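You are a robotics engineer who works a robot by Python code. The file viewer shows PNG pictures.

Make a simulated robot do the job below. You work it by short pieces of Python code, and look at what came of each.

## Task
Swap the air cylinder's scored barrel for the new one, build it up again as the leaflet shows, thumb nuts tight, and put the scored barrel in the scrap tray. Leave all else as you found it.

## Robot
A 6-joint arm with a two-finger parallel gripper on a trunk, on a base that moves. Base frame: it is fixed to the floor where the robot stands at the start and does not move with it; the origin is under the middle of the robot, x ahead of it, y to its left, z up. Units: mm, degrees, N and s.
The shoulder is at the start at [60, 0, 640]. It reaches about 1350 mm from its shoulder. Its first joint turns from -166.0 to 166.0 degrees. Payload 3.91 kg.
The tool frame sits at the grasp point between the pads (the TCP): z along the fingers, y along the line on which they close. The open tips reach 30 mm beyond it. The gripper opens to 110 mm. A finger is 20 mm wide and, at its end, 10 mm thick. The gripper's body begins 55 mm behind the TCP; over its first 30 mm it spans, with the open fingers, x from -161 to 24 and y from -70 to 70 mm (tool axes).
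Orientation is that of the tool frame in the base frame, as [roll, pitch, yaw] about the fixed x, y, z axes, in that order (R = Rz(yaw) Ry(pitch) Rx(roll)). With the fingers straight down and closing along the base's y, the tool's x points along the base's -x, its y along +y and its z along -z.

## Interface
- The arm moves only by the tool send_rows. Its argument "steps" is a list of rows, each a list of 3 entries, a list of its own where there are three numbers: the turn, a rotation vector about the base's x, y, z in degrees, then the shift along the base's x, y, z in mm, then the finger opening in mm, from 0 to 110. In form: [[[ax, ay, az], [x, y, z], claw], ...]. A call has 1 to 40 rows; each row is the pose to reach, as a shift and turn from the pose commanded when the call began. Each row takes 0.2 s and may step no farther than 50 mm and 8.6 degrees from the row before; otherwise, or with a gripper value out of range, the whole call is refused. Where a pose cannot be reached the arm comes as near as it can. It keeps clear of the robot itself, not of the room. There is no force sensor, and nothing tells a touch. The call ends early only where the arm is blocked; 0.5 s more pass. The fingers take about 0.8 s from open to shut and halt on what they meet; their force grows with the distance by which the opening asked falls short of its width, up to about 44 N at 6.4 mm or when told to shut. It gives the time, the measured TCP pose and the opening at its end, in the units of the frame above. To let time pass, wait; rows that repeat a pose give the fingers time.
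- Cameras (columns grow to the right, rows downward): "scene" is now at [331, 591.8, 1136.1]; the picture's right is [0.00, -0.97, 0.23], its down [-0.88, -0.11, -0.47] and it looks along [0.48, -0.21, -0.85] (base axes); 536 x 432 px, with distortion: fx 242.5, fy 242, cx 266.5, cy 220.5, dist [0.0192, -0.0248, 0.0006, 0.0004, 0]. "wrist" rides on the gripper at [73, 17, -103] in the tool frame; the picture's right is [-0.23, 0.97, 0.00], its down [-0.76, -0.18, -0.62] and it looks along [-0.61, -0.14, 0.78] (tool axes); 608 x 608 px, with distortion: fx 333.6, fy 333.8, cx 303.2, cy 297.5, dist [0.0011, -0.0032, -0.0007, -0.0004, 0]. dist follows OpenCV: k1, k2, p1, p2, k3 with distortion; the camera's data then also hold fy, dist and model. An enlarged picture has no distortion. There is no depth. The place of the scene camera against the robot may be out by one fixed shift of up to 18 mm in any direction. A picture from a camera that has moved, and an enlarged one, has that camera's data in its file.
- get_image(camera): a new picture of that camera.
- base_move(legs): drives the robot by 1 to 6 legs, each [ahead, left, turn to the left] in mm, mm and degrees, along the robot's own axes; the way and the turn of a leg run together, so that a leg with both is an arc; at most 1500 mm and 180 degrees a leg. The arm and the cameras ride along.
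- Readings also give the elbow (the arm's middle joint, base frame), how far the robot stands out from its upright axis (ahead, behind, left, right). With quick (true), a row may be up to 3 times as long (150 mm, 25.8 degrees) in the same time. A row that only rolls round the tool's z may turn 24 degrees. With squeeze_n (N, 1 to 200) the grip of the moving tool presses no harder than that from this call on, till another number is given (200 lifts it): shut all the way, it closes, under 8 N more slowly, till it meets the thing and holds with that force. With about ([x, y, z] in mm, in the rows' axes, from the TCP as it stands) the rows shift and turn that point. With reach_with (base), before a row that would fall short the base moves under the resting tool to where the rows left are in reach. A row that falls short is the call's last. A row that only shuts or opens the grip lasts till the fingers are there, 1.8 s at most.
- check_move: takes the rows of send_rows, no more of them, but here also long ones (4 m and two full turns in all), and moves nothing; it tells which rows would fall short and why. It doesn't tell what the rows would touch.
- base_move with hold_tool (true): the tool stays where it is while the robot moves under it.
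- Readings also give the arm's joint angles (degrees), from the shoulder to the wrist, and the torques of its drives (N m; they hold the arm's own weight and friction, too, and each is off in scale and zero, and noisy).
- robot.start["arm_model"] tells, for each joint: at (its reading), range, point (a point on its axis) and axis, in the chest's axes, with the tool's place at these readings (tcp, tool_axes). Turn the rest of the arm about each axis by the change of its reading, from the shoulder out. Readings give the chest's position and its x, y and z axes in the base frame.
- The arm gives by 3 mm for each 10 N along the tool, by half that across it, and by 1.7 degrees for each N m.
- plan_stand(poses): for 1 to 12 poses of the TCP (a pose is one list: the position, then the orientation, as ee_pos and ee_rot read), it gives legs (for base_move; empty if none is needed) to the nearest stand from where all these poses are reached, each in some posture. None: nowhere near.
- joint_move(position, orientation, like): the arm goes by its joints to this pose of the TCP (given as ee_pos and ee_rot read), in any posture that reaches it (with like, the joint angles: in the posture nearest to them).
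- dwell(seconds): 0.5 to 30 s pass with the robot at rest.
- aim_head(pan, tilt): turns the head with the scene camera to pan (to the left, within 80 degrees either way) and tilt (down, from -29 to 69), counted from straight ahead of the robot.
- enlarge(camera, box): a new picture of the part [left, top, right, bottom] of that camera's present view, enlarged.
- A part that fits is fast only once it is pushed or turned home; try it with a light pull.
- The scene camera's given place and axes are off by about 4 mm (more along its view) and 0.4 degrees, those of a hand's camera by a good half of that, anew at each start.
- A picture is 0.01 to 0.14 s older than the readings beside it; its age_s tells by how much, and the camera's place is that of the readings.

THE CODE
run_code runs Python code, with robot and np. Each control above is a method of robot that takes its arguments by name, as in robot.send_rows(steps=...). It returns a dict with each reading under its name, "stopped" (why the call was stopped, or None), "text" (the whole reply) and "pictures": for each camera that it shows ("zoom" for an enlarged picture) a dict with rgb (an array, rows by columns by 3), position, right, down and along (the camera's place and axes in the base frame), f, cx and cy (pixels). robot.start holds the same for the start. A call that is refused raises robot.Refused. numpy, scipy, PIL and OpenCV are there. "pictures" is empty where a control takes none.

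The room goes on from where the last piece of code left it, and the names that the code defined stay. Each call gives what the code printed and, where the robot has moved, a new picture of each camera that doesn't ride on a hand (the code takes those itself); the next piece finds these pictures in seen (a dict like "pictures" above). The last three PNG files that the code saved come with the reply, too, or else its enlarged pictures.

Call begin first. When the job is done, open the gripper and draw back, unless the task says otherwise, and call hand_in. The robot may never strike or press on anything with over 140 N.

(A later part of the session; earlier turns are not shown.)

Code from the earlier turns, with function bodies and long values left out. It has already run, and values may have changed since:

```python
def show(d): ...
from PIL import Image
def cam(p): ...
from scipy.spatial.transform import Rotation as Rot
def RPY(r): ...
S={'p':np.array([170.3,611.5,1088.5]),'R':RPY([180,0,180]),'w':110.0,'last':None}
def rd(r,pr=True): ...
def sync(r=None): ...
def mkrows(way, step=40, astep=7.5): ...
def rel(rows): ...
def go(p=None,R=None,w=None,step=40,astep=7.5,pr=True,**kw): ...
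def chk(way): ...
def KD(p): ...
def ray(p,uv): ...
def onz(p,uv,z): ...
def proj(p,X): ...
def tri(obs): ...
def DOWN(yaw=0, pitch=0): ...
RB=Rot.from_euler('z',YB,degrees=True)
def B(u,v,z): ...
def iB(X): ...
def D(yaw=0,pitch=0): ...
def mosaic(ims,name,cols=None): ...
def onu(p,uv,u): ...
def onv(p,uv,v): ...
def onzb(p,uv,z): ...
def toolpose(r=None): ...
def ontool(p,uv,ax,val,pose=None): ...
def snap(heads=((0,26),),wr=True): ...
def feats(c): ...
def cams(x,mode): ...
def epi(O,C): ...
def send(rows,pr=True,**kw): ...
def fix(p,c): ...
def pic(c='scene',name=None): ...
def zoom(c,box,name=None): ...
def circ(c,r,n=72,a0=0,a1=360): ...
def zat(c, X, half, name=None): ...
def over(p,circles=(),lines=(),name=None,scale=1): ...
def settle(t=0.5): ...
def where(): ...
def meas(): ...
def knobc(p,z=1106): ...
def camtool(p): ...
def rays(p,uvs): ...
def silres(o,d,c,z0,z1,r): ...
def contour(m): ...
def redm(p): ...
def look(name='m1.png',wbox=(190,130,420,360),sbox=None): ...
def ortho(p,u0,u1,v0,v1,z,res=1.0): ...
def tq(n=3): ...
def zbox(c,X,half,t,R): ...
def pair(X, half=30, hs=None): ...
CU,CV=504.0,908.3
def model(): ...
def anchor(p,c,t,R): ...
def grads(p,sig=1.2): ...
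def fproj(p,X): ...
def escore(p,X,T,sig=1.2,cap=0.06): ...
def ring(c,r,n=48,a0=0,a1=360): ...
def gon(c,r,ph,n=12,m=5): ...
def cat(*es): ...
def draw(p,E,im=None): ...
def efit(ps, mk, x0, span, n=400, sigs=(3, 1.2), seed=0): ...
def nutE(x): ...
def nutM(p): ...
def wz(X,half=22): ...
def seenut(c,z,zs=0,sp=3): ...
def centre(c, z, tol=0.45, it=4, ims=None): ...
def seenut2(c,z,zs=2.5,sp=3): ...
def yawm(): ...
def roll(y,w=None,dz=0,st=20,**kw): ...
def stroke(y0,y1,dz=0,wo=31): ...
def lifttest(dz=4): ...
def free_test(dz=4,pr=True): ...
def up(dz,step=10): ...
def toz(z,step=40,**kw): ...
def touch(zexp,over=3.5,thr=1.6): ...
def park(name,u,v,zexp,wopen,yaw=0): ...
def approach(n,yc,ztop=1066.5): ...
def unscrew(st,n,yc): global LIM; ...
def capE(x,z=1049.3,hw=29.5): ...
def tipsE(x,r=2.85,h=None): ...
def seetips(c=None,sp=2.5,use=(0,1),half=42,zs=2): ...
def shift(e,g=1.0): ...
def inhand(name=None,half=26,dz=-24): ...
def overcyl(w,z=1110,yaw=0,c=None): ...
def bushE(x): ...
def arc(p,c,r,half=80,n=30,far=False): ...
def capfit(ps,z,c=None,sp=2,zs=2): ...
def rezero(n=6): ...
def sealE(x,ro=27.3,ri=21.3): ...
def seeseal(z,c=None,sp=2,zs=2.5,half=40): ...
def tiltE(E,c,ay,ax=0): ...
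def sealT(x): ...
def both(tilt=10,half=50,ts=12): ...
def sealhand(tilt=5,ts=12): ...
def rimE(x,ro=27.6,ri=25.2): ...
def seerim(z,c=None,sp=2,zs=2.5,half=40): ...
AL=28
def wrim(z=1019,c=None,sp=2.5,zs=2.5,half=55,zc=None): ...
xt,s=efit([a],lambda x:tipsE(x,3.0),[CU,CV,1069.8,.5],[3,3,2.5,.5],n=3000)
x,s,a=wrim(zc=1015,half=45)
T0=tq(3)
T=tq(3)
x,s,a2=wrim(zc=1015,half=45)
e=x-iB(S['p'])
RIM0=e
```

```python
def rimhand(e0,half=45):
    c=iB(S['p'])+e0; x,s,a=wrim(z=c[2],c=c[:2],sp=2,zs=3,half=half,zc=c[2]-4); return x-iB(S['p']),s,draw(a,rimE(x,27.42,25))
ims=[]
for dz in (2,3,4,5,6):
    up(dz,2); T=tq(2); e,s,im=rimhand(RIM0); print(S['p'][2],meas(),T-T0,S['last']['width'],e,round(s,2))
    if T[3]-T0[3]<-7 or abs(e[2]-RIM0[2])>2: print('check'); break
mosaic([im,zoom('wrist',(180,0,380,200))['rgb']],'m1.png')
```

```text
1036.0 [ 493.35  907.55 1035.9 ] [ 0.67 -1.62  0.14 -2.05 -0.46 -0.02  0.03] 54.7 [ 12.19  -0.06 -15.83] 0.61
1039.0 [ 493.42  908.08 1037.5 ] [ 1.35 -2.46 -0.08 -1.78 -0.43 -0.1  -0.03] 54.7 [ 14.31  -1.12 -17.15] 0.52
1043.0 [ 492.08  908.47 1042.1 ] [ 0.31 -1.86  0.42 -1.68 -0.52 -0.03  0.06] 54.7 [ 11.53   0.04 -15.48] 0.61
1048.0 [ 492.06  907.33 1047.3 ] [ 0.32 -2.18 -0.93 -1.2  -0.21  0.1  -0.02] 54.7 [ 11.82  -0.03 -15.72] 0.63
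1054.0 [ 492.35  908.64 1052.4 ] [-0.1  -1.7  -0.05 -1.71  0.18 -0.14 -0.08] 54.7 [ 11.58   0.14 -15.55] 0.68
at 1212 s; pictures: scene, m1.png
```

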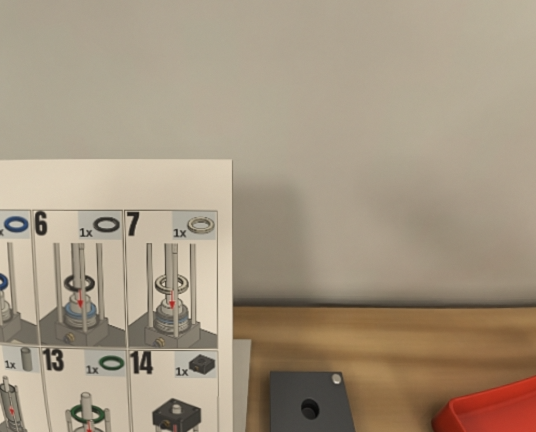

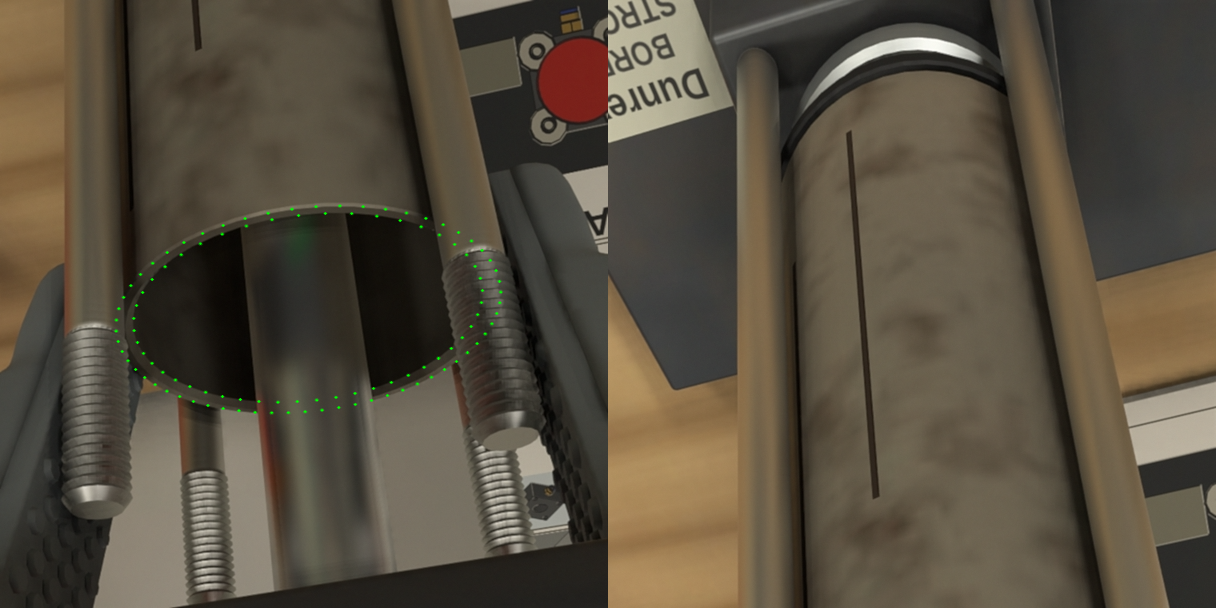

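```python
ims=[]
for z in (1064,1076,1090,1106):
    toz(z,2.5); T=tq(2); e,s,im=rimhand(RIM0); print(S['p'][2],meas(),T-T0,S['last']['width'],e,round(s,2))
    ims.append(zoom('wrist',(190,0,370,180))['rgb'])
    if T[3]-T0[3]<-6 or abs(e[2]-RIM0[2])>2.5: print('check'); break
mosaic(ims[1:]+[im],'m1.png',2)
```

```text
1064.0 [ 493.27  908.25 1064.1 ] [-1.3  -0.77 -0.36 -1.68  0.01 -0.27  0.03] 54.7 [ 11.83   0.02 -15.69] 0.65
1076.0 [ 492.52  908.37 1076.5 ] [-0.42 -0.81 -1.06 -1.03 -0.1  -0.11  0.06] 54.7 [ 11.55   0.14 -15.51] 0.73
1090.0 [ 491.7   907.55 1090.4 ] [-1.22 -1.64  0.18 -1.29 -0.18 -0.31  0.08] 54.7 [ 11.81   0.11 -15.59] 0.79
1106.0 [ 493.15  907.5  1105.  ] [-0.84 -0.56 -0.01 -1.07  0.11 -0.12 -0.05] 54.7 [ 11.69   0.1  -15.49] 0.8
at 1222 s; pictures: scene, m1.png
```

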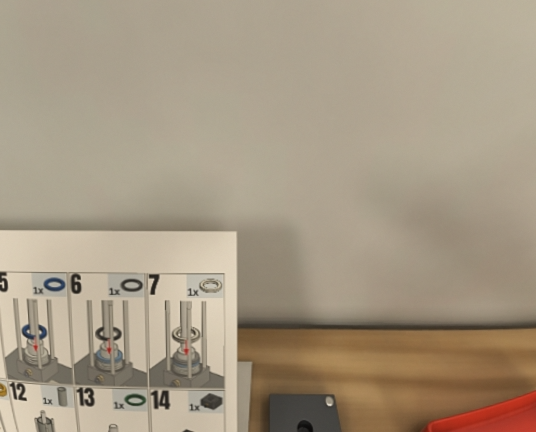

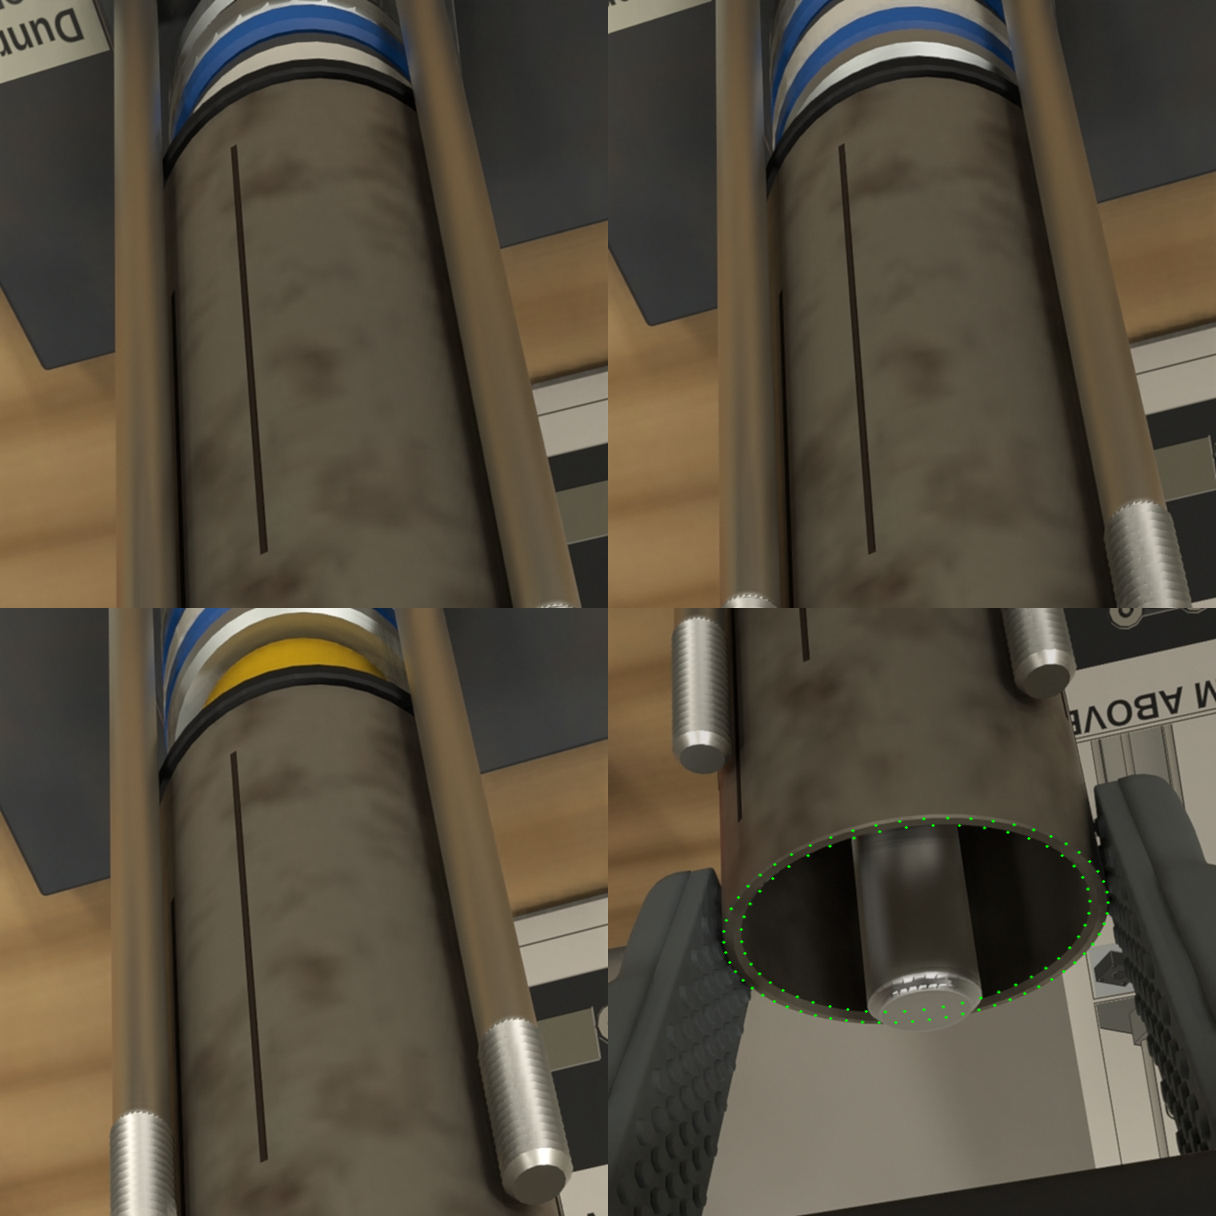

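```python
c=iB(S['p']); zb=c[2]+RIM0[2]-120
o1=wz((CU-15,CV,zb),30); w=pic('wrist')
def oE(x): return cat(arc(o1,(x[0],x[1],x[2]),27.5,45),arc(o1,(x[0],x[1],x[2]-x[4]),x[3],45))
print(zb, c)
mosaic([o1['rgb'],w['rgb']],'m1.png')
```

```text
970.1121978446986 [ 492.61  908.32 1106.  ]
at 1222 s; pictures: m1.png
```

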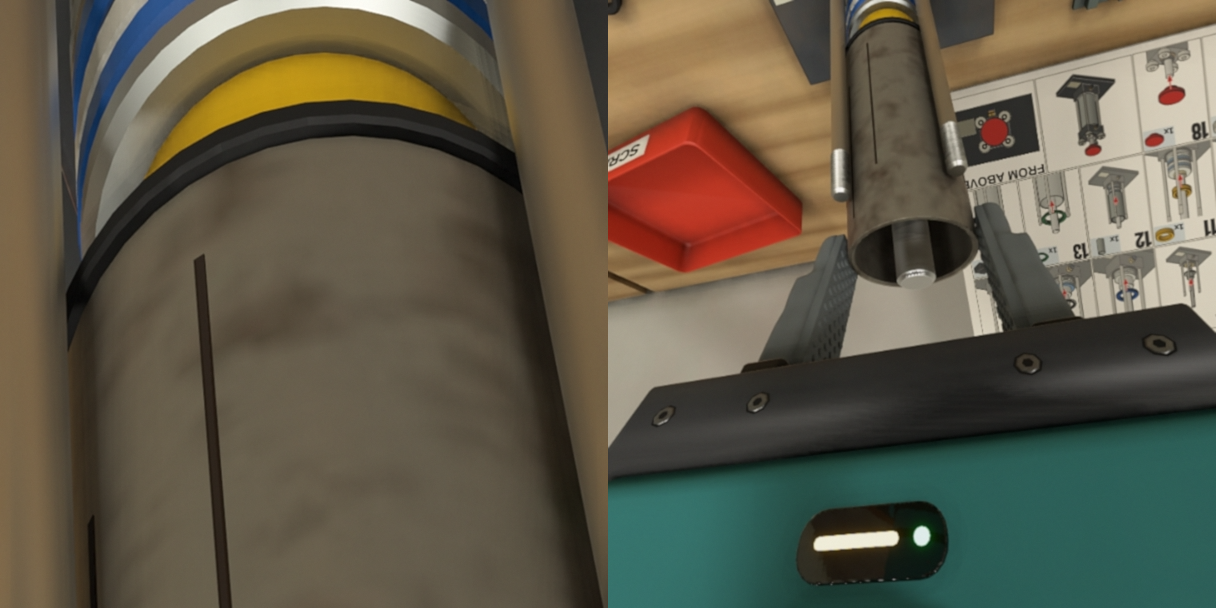

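```python
go(w=0,pr=False,squeeze_n=200); T0=tq(3); print(S['last']['width'])
def rotabout(c,rv,**kw):
    R=Rot.from_rotvec(RB.apply(np.radians(rv))); c=B(*c); return go(c+R.apply(S['p']-c),R*S['R'],pr=False,**kw)
PB,RBAR=S['p'].copy(),S['R']
ims=[]
for k in range(3):
    rotabout((CU+0.5,CV,1060),[0.7,0,0]); T=tq(2); print(k,T-T0,S['last']['ee_rot'])
ims.append(zoom('wrist',(200,0,350,150))['rgb'])
up(8,2); T=tq(2); print(T-T0); ims.append(zoom('wrist',(200,0,350,150))['rgb'])
e,s,im=rimhand(RIM0); print(e,s)
mosaic(ims+[im],'m1.png')
```

```text
54.0
0 [-0.76  0.49  0.27 -0.32  0.38 -0.07 -0.06] [179.1, 27.8, 166.0]
1 [-0.3   0.03  0.33  0.25  0.57 -0.   -0.06] [178.5, 28.0, 165.6]
2 [-0.25  1.06 -0.06  0.12  0.57  0.02  0.04] [177.8, 28.0, 165.2]
[-0.49  0.82  0.21 -1.27  0.67 -0.21 -0.02]
[ 12.03   1.35 -15.6 ] 0.6190906019877154
at 1231 s; pictures: scene, m1.png
```

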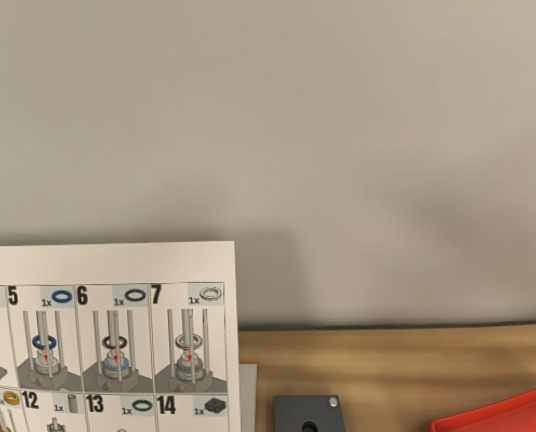

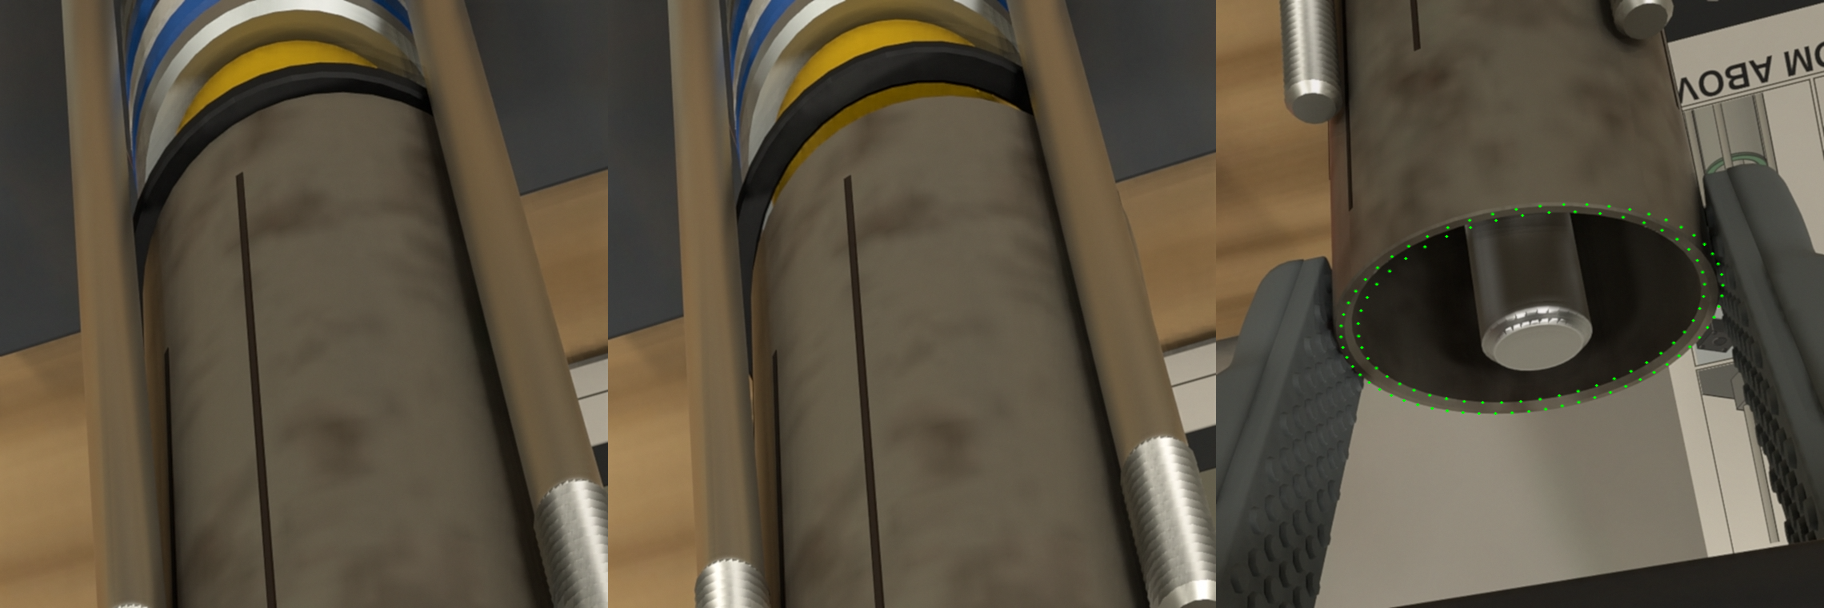

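```python
ims=[]
for k in range(2):
    up(8,2); T=tq(2); print(T-T0); ims.append(zoom('wrist',(200,0,350,150))['rgb'])
mosaic(ims,'m1.png')
```

```text
[-0.57  0.14  0.11 -1.06  0.5  -0.45 -0.07]
[-0.95  0.01  0.42 -1.52  0.57 -0.3   0.09]
at 1235 s; pictures: scene, m1.png
```

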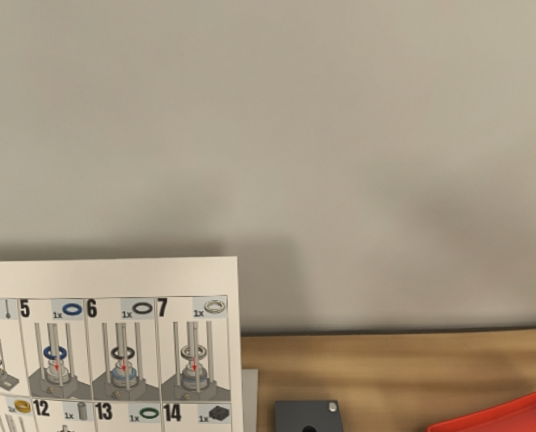

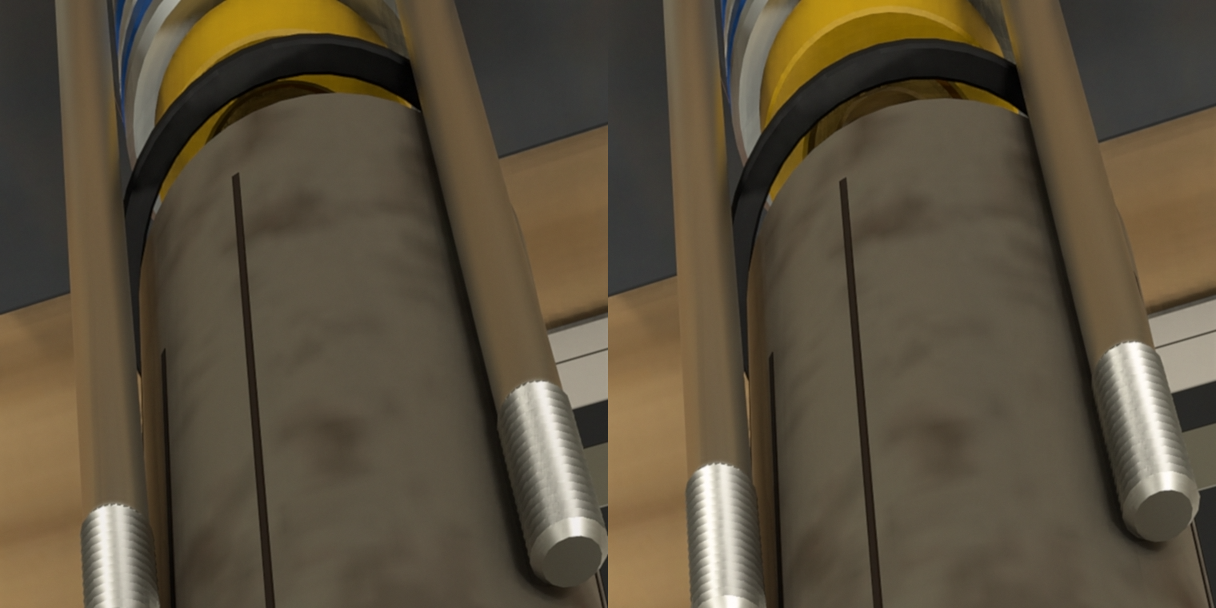

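```python
robot.aim_head(pan=0,tilt=10); settle()
c=iB(S['p']); zb=c[2]+RIM0[2]-120; print(zb)
h=zat('scene',(CU+10,CV,zb),45); mosaic([h['rgb'],zoom('wrist',(190,0,370,180))['rgb']],'m1.png')
```

```text
994.0822166353332
at 1237 s; pictures: scene, m1.png
```

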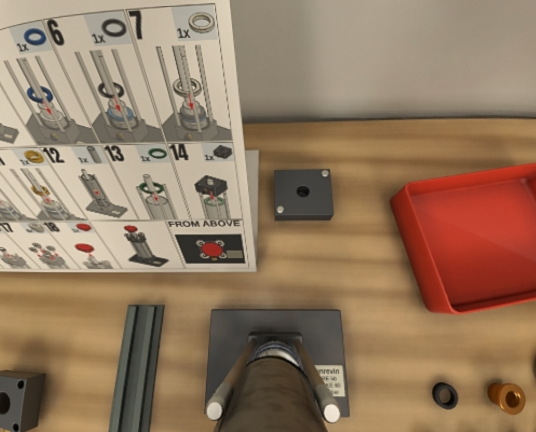

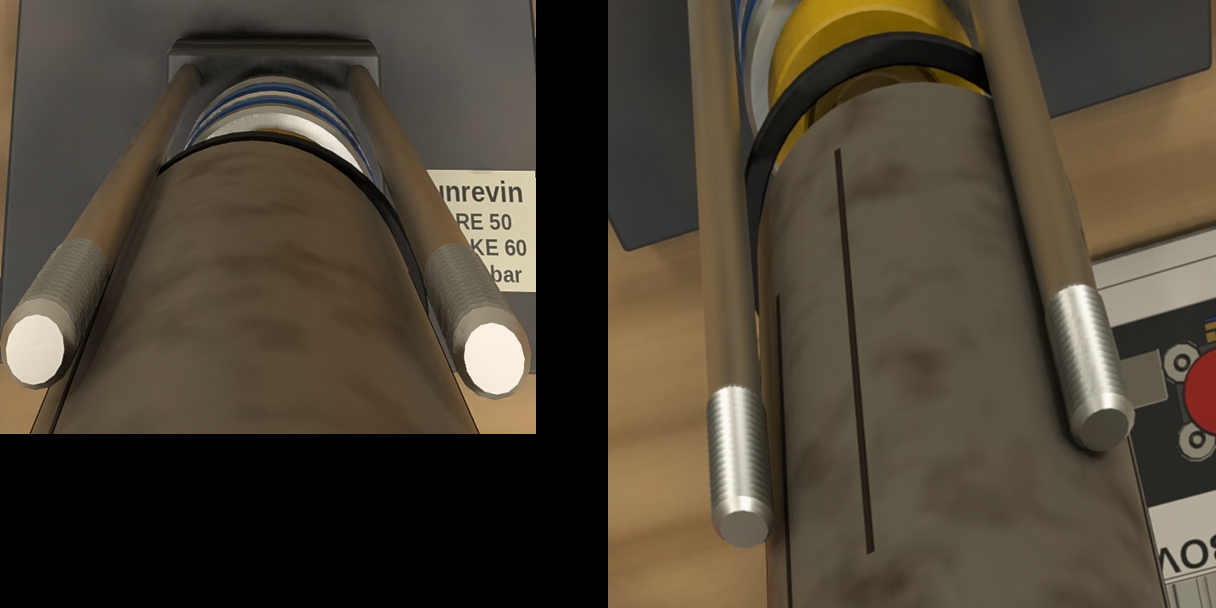

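```python
def ringlook():
    c=iB(S['p']); zb=c[2]+RIM0[2]-120
    return [zat('scene',(CU+10,CV,zb),38)['rgb'],zoom('wrist',(200,0,350,150))['rgb']]
go(PB+[0,0,24],RBAR,pr=False); go(PB+[0,0,4],step=2.5,pr=False); T0=tq(2); ims=ringlook()
for k in range(3):
    rotabout((CU+0.5,CV,1060),[-0.7,0,0]); T=tq(1); print(k,T-T0)
up(12,2); T=tq(2); print(T-T0); ims+=ringlook()
mosaic(ims,'m1.png',2)
```

```text
0 [-0.73  0.61  0.11 -0.96  0.41 -0.1   0.16]
1 [-0.87 -0.61  0.15 -0.31  0.52  0.09  0.04]
2 [-0.28 -0.45 -0.22  0.48  0.11  0.05  0.05]
[-0.82 -1.01 -0.24 -0.23  0.3   0.17  0.08]
at 1247 s; pictures: scene, m1.png
```

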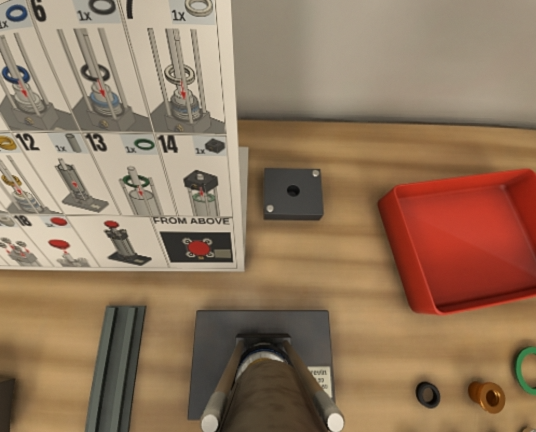

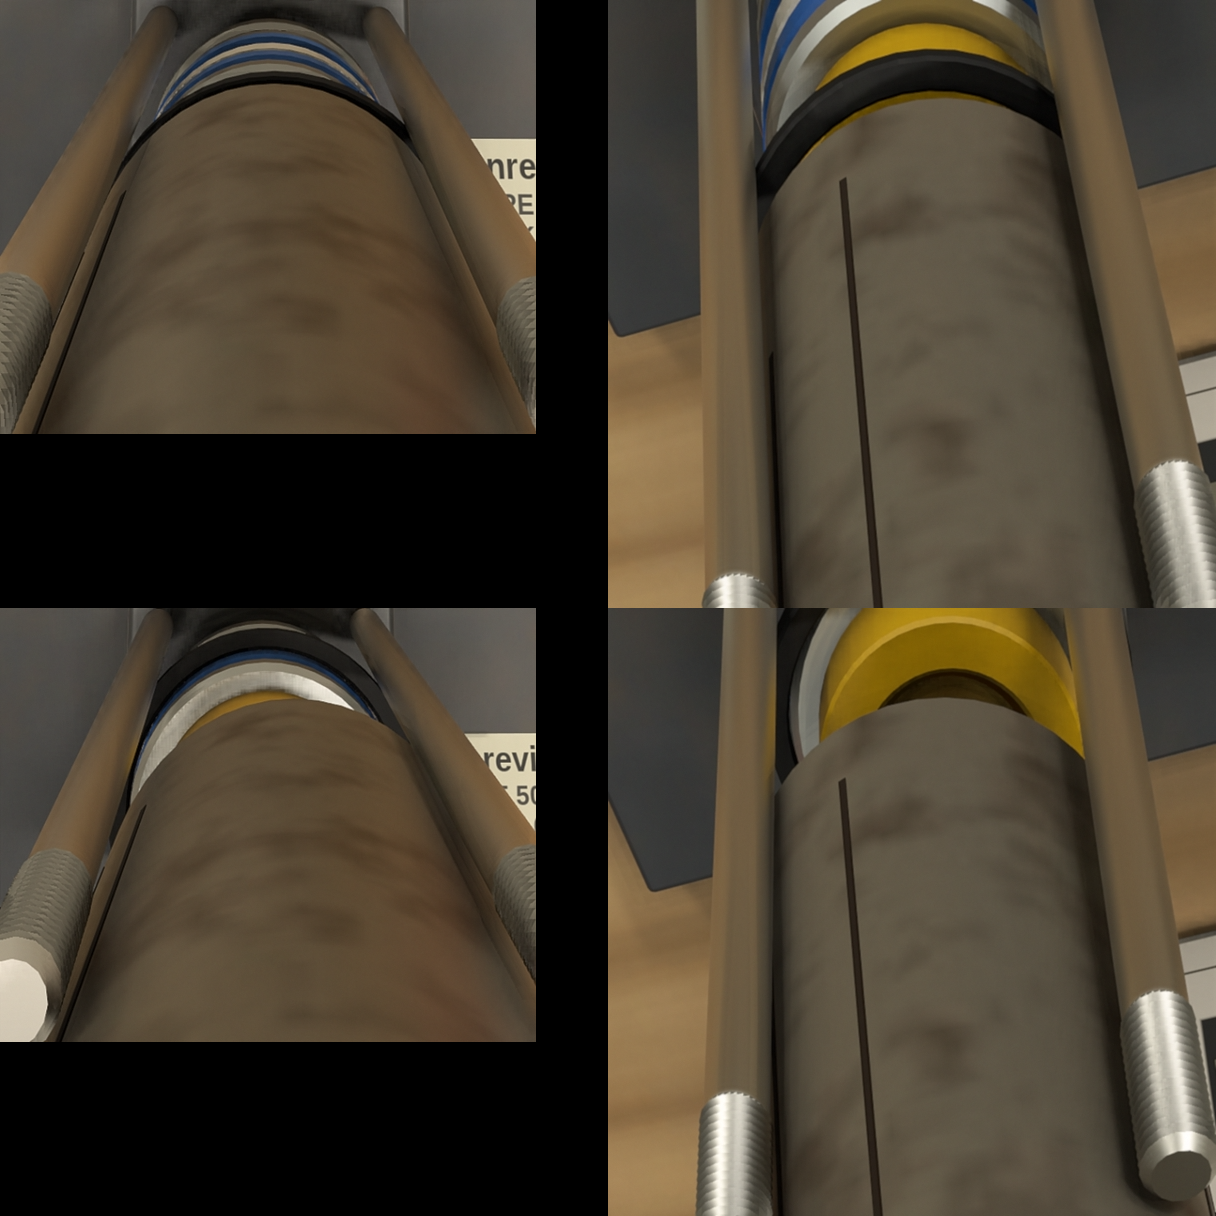

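```python
go(PB+[0,0,16],RBAR,pr=False); T0=tq(2)
for z in (1160,1200,1225):
    toz(z,4); T=tq(2); e,s,im=rimhand(RIM0); print(z,T-T0,e,round(s,2),S['last']['width'])
    if T[3]-T0[3]<-5: break
else:
    toz(1262,5); settle(); e,s,im=rimhand(RIM0); print(e,s)
mosaic([im,pic('wrist')['rgb']],'m1.png')
```

```text
1160 [-0.34 -0.09  0.52  0.59  0.14 -0.1   0.18] [ 11.87   0.16 -15.78] 0.89 54.0
1200 [-1.21 -0.54  0.38  1.43  0.11  0.02  0.14] [ 11.87   0.17 -15.78] 0.88 54.0
1225 [ 0.09 -0.88  0.78  1.3   0.12 -0.07  0.25] [ 11.91   0.17 -15.81] 0.89 54.0
[ 12.06   0.09 -15.92] 0.8867398412372659
at 1261 s; pictures: scene, m1.png
```

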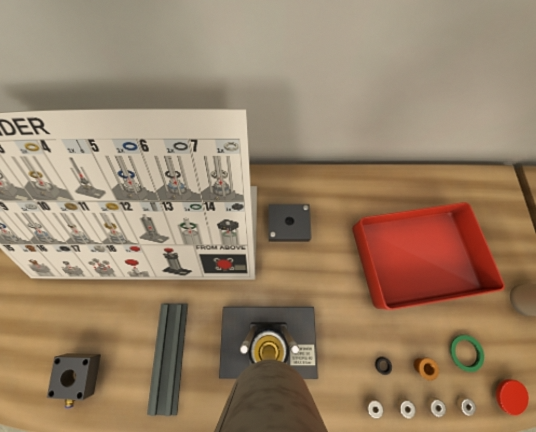

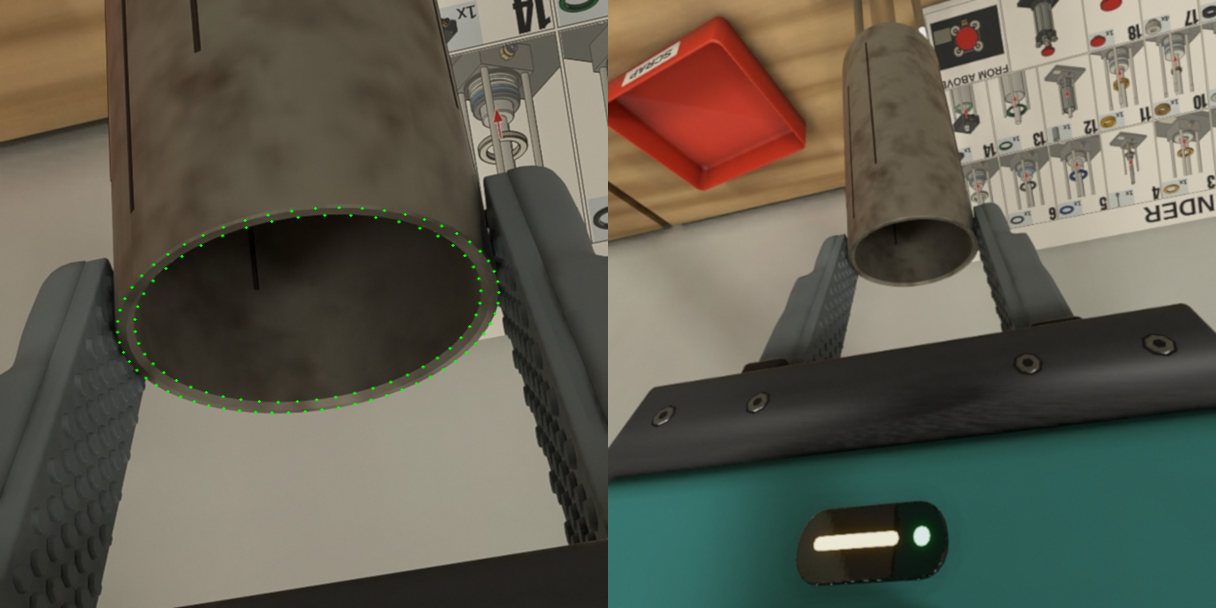

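```python
go(B(450,1335,1262),D(0.5,AL),step=15,pr=False); toz(1020,15); settle(); e,s,im=rimhand(RIM0); print(e,s)
zexp=850+120.3-e[2]
toz(zexp+10,6)
z=touch(zexp,over=4,thr=2.2); toz(z+1); go(w=58,pr=False); go(w=72,pr=False); settle(); e,s,im2=rimhand(RIM0); print(e,s); OB=iB(S['p'])+e; print(OB)
up(50,10); settle(); mosaic([im,im2,pic('wrist')['rgb']],'m1.png')
```

```text
[ 12.08   0.17 -15.94] 0.8485229674188224
  touch at cmd 983.9932679966596 read [ 450.38 1335.38  985.3 ] dT 2.7
[ 11.31  -0.15 -15.49] 0.8325203901622819
[ 461.31 1334.85  969.5 ]
at 1287 s; pictures: scene, m1.png
```

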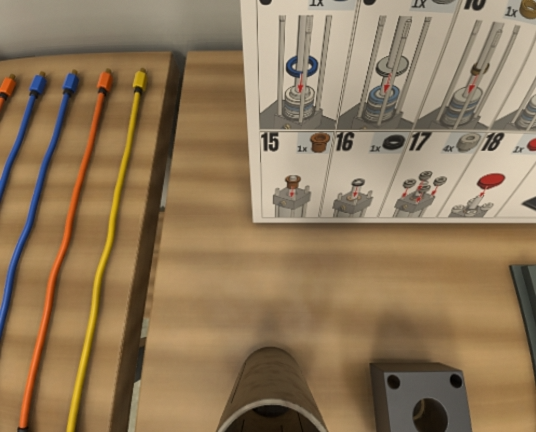

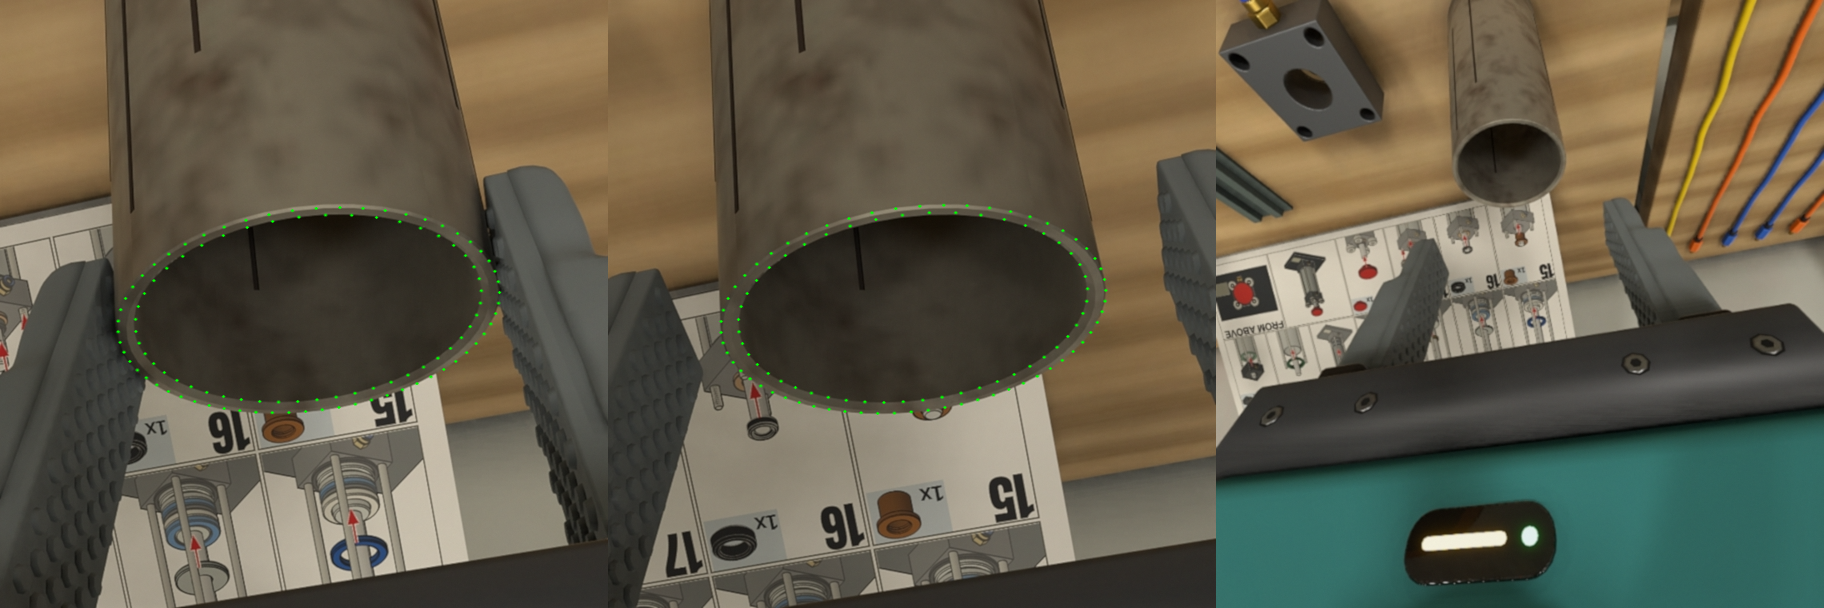

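```python
toz(1160); robot.aim_head(pan=0,tilt=20); go(B(330,CV,1160),D(0,35),pr=False); go(B(345,CV,1000),D(0,40),step=25,pr=False); go(B(380,CV,930),D(0,42),step=15,pr=False); settle(); where()
a=wz((CU,CV,925),55); h=pic('scene')
Image.fromarray(a['rgb'][::-1,::-1]).save('m1.png')
```

```text
at [379.04 907.61 931.5 ] ang [  0.1 -41.6  -0.2] cmd [380.  908.3 930. ] w 72.3 t 1297.6
at 1298 s; pictures: scene, m1.png
```

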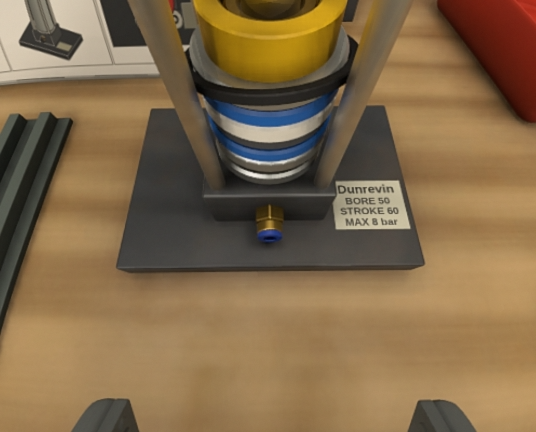

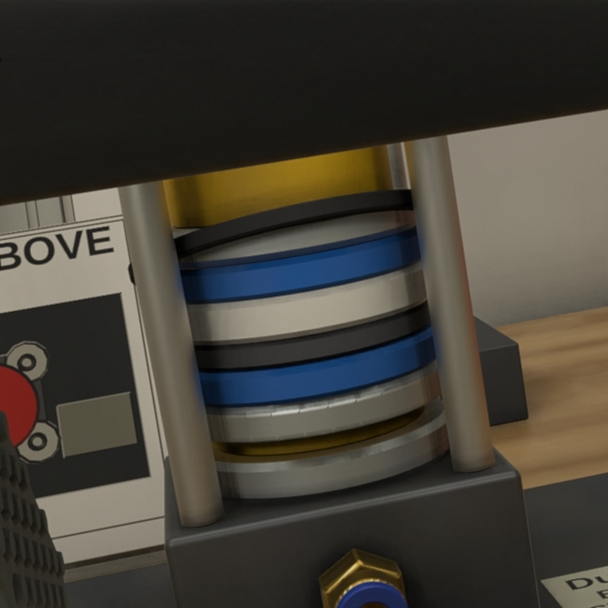

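```python
robot.aim_head(pan=0,tilt=26); go(B(380,CV,985),D(0,42),step=15,pr=False); settle(); where()
OA=pair((CU,CV,938),36,36); mosaic([OA[0]['rgb'][::-1,::-1],OA[1]['rgb']],'m1.png')
toz(1160); go(B(CU,CV-110,1160),D(90,30),pr=False); go(B(CU,CV-125,1000),D(90,42),step=15,pr=False); settle(); where()
OB_=pair((CU,CV,938),36,36); mosaic([OB_[0]['rgb'][::-1,::-1],OB_[1]['rgb']],'m2.png')
```

```text
at [381.44 907.09 986.9 ] ang [  0.1 -41.6  -0.2] cmd [380.  908.3 985. ] w 72.3 t 1300.4
at [ 504.28  782.   1001.1 ] ang [  0.4 -41.7  89.8] cmd [ 504.   783.3 1000. ] w 72.3 t 1308.9
at 1309 s; pictures: scene, m1.png, m2.png
```

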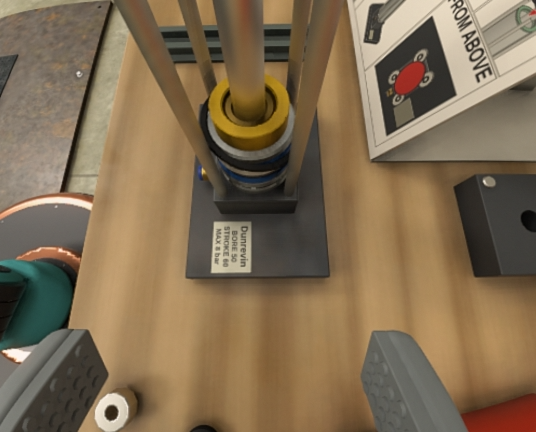

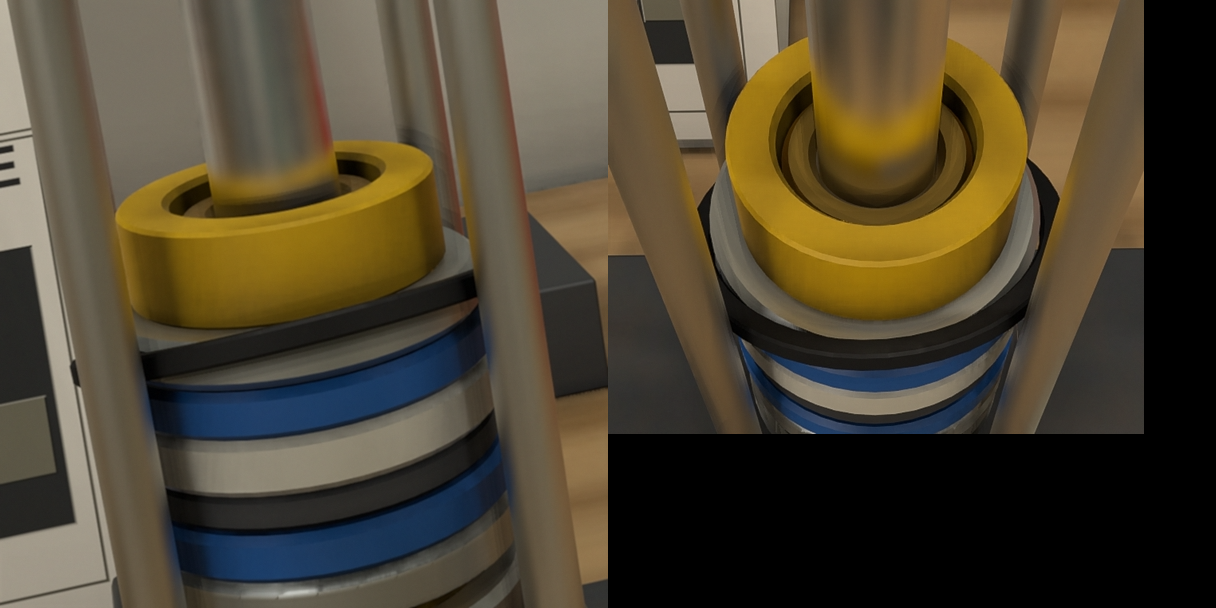

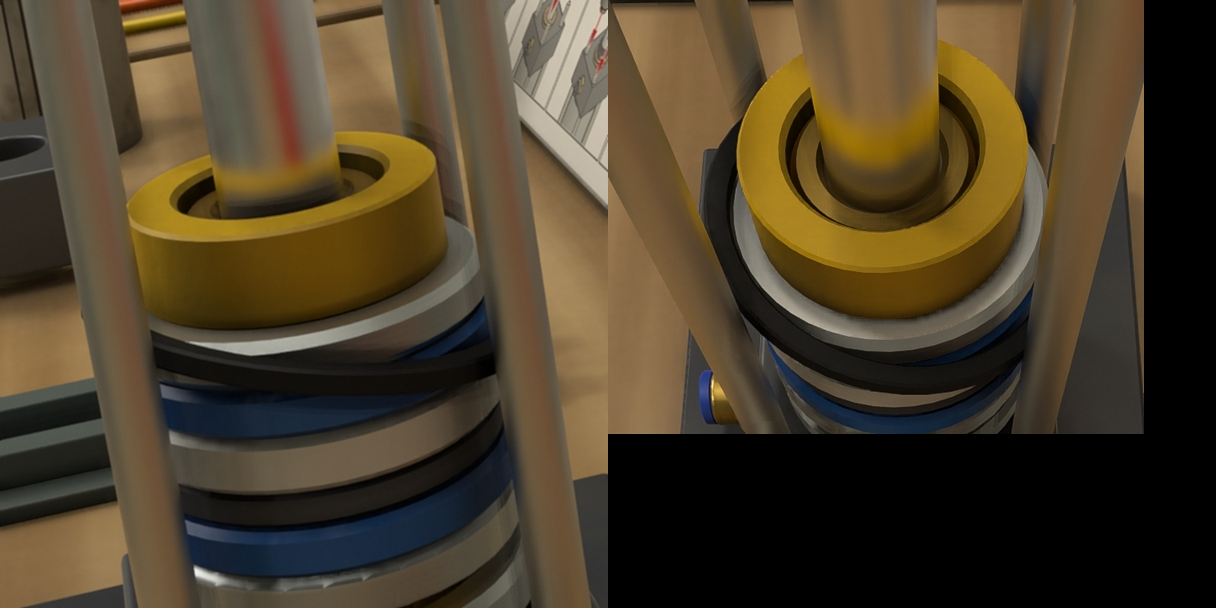

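```python
res=[]
for ps in (OA,OB_):
    xy,s=efit(ps,lambda x:cat(ring(x[:3],x[3]),ring(x[:3],x[4],30)),[504.5,908,955,19.3,13],[2.5,2.5,4,1,1.5],n=5000); print('bumper top',xy,s)
    xw,s=efit(ps,lambda x:[cat(arc(p,x[:3],x[3],60),arc(p,(x[0],x[1],x[2]-0.7),x[3]+0.7,60)) for p in ps],[xy[0],xy[1],xy[2]-11,23.8],[.5,.5,2.5,.8],n=1500); print('washer',xw,s)
    def mk(x,ps=ps):
        c=np.array(x[:3]); out=[]
        for p in ps:
            E=cat(arc(p,c+[0,0,x[6]],x[5],55),arc(p,c-[0,0,x[6]],x[5],55)); out.append(tiltE(E,c,x[3],x[4]))
        return out
    xo,s=efit(ps,mk,[xy[0],xy[1],xw[2]-5,13,0,28.5,1.2],[1,1,4,5,4,.5,.4],n=6000); print('oring',xo,s)
    res+=[draw(p,cat(mk(xo)[i],ring(xy[:3],xy[3]),arc(p,xw[:3],xw[3],60))) for i,p in enumerate(ps)]
mosaic(res,'m1.png',2)
```

```text
bumper top [503.21 908.82 953.4   19.91  13.18] 0.7321937644043018
washer [503.26 909.14 943.89  23.89] 0.6583799333051754
oring [503.56 908.69 934.7   10.18  -2.57  28.33   1.71] 0.7287529806311047
bumper top [505.8  907.23 954.44  19.76  13.27] 0.6152482166683265
washer [506.02 906.66 944.44  22.84] 0.6139234153892449
oring [506.3  907.5  937.51  13.09  -0.1   27.88   1.24] 0.7660074643193746
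at 1309 s; pictures: m1.png
```

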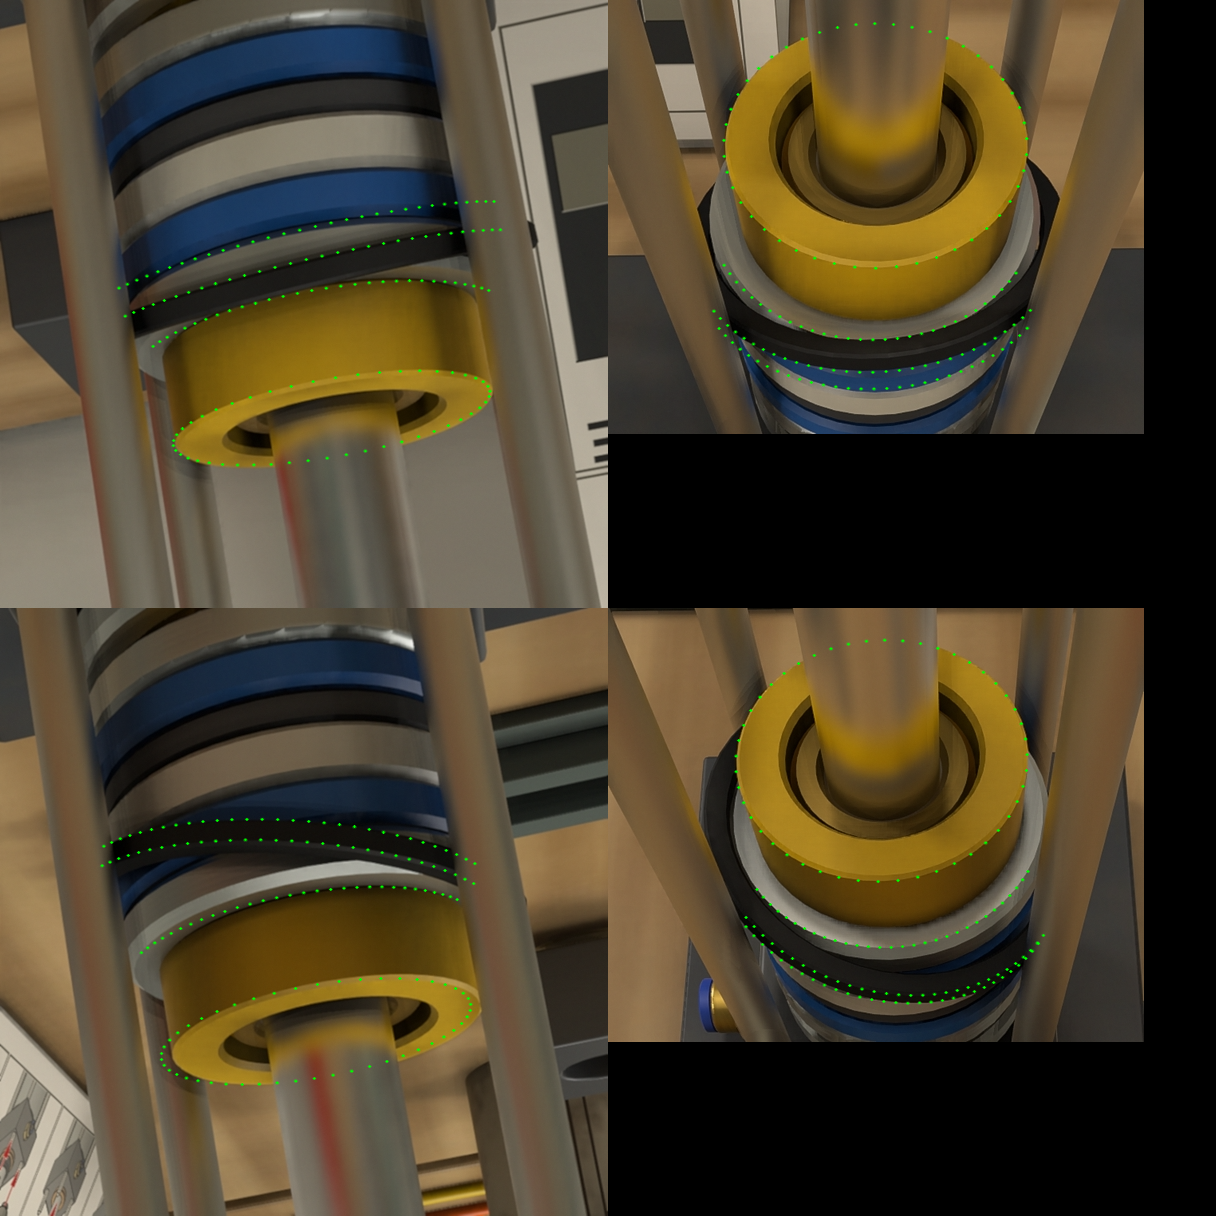

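```python
toz(1160); go(B(380,CV,1160),D(0,35),w=0,pr=False,squeeze_n=200)
A2=62; sa,ca=np.sin(np.radians(A2)),np.cos(np.radians(A2))
def tcp_for_corner(u,z): return np.array([u+10*ca-29.7*sa,z+10*sa+29.7*ca])
t=tcp_for_corner(CU-26.5-30,952); print(t)
chk([(B(t[0],CV,1050),D(0,A2)),(B(t[0],CV,t[1]),D(0,A2)),(B(t[0]+30,CV,t[1]-20),D(0,A2))])
go(B(t[0]-30,CV,1060),D(0,A2),pr=False); go(B(t[0]-30,CV,t[1]),step=15,pr=False); go(B(t[0],CV,t[1]),step=6,pr=False); settle(); where()
ps=pair((CU-15,CV,945),42,42)
xy,s=efit(ps,lambda x:[arc(ps[0],x[:3],19.9,70),cat(ring(x[:3],19.85),ring(x[:3],13.2,30))],[504,908,953.8],[3,3,3],n=3000); print('bumper top',xy,s)
E=cat(ring(xy,19.85),ring(xy,13.2,30))
mosaic([draw(ps[0],E)[::-1,::-1],draw(ps[1],E)],'m1.png')
```

```text
[425.97 974.77]
every row is in reach
at [426.74 909.06 976.6 ] ang [  0.4 -61.8  -0.5] cmd [425.97 908.3  974.77] w 0.0 t 1319.3
bumper top [503.49 907.08 953.38] 0.5909941634800779
at 1319 s; pictures: scene, m1.png
```

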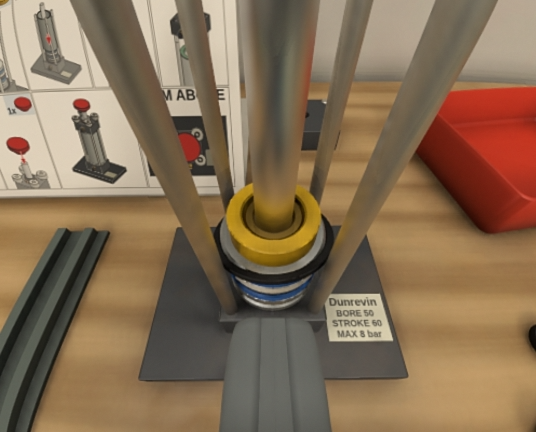

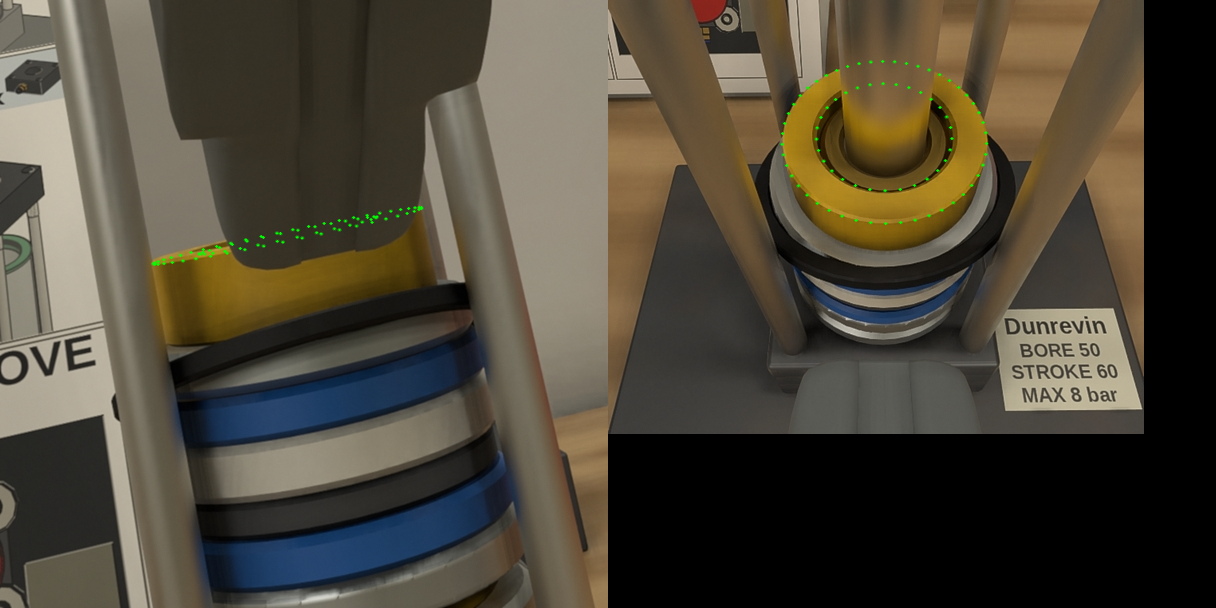

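```python
shift([0,-1]); T0=tq(3)
for du in (12,7,4,3,3.3):
    go(S['p']+RB.apply([du,0,0]),step=3,pr=False); T=tq(2); print(meas(),T-T0)
    if abs(T[1]-T0[1])>2.5 or abs(T[5]-T0[5])>0.7: print('contact?'); break
ps=pair((CU-20,CV,948),30,34)
xy,s=efit(ps,lambda x:[arc(ps[0],x[:3],19.9,70),cat(ring(x[:3],19.85),ring(x[:3],13.2,30))],[504,908,953.8],[3,3,3],n=3000); print('bumper top',xy,s)
E=cat(ring(xy,19.85),ring(xy,13.2,30))
mosaic([ps[0]['rgb'][::-1,::-1],draw(ps[1],E)],'m1.png')
```

```text
[438.85 908.1  975.7 ] [ 0.16 -2.2  -0.11 -0.45  0.09  0.08 -0.05]
[446.15 907.37 975.8 ] [ 0.57 -1.96 -0.39  0.19  0.06  0.05 -0.01]
[449.72 906.72 975.2 ] [-0.24 -2.92 -0.11  0.13  0.02  0.05 -0.01]
contact?
bumper top [503.47 908.05 954.07] 0.6154457545099616
at 1328 s; pictures: scene, m1.png
```

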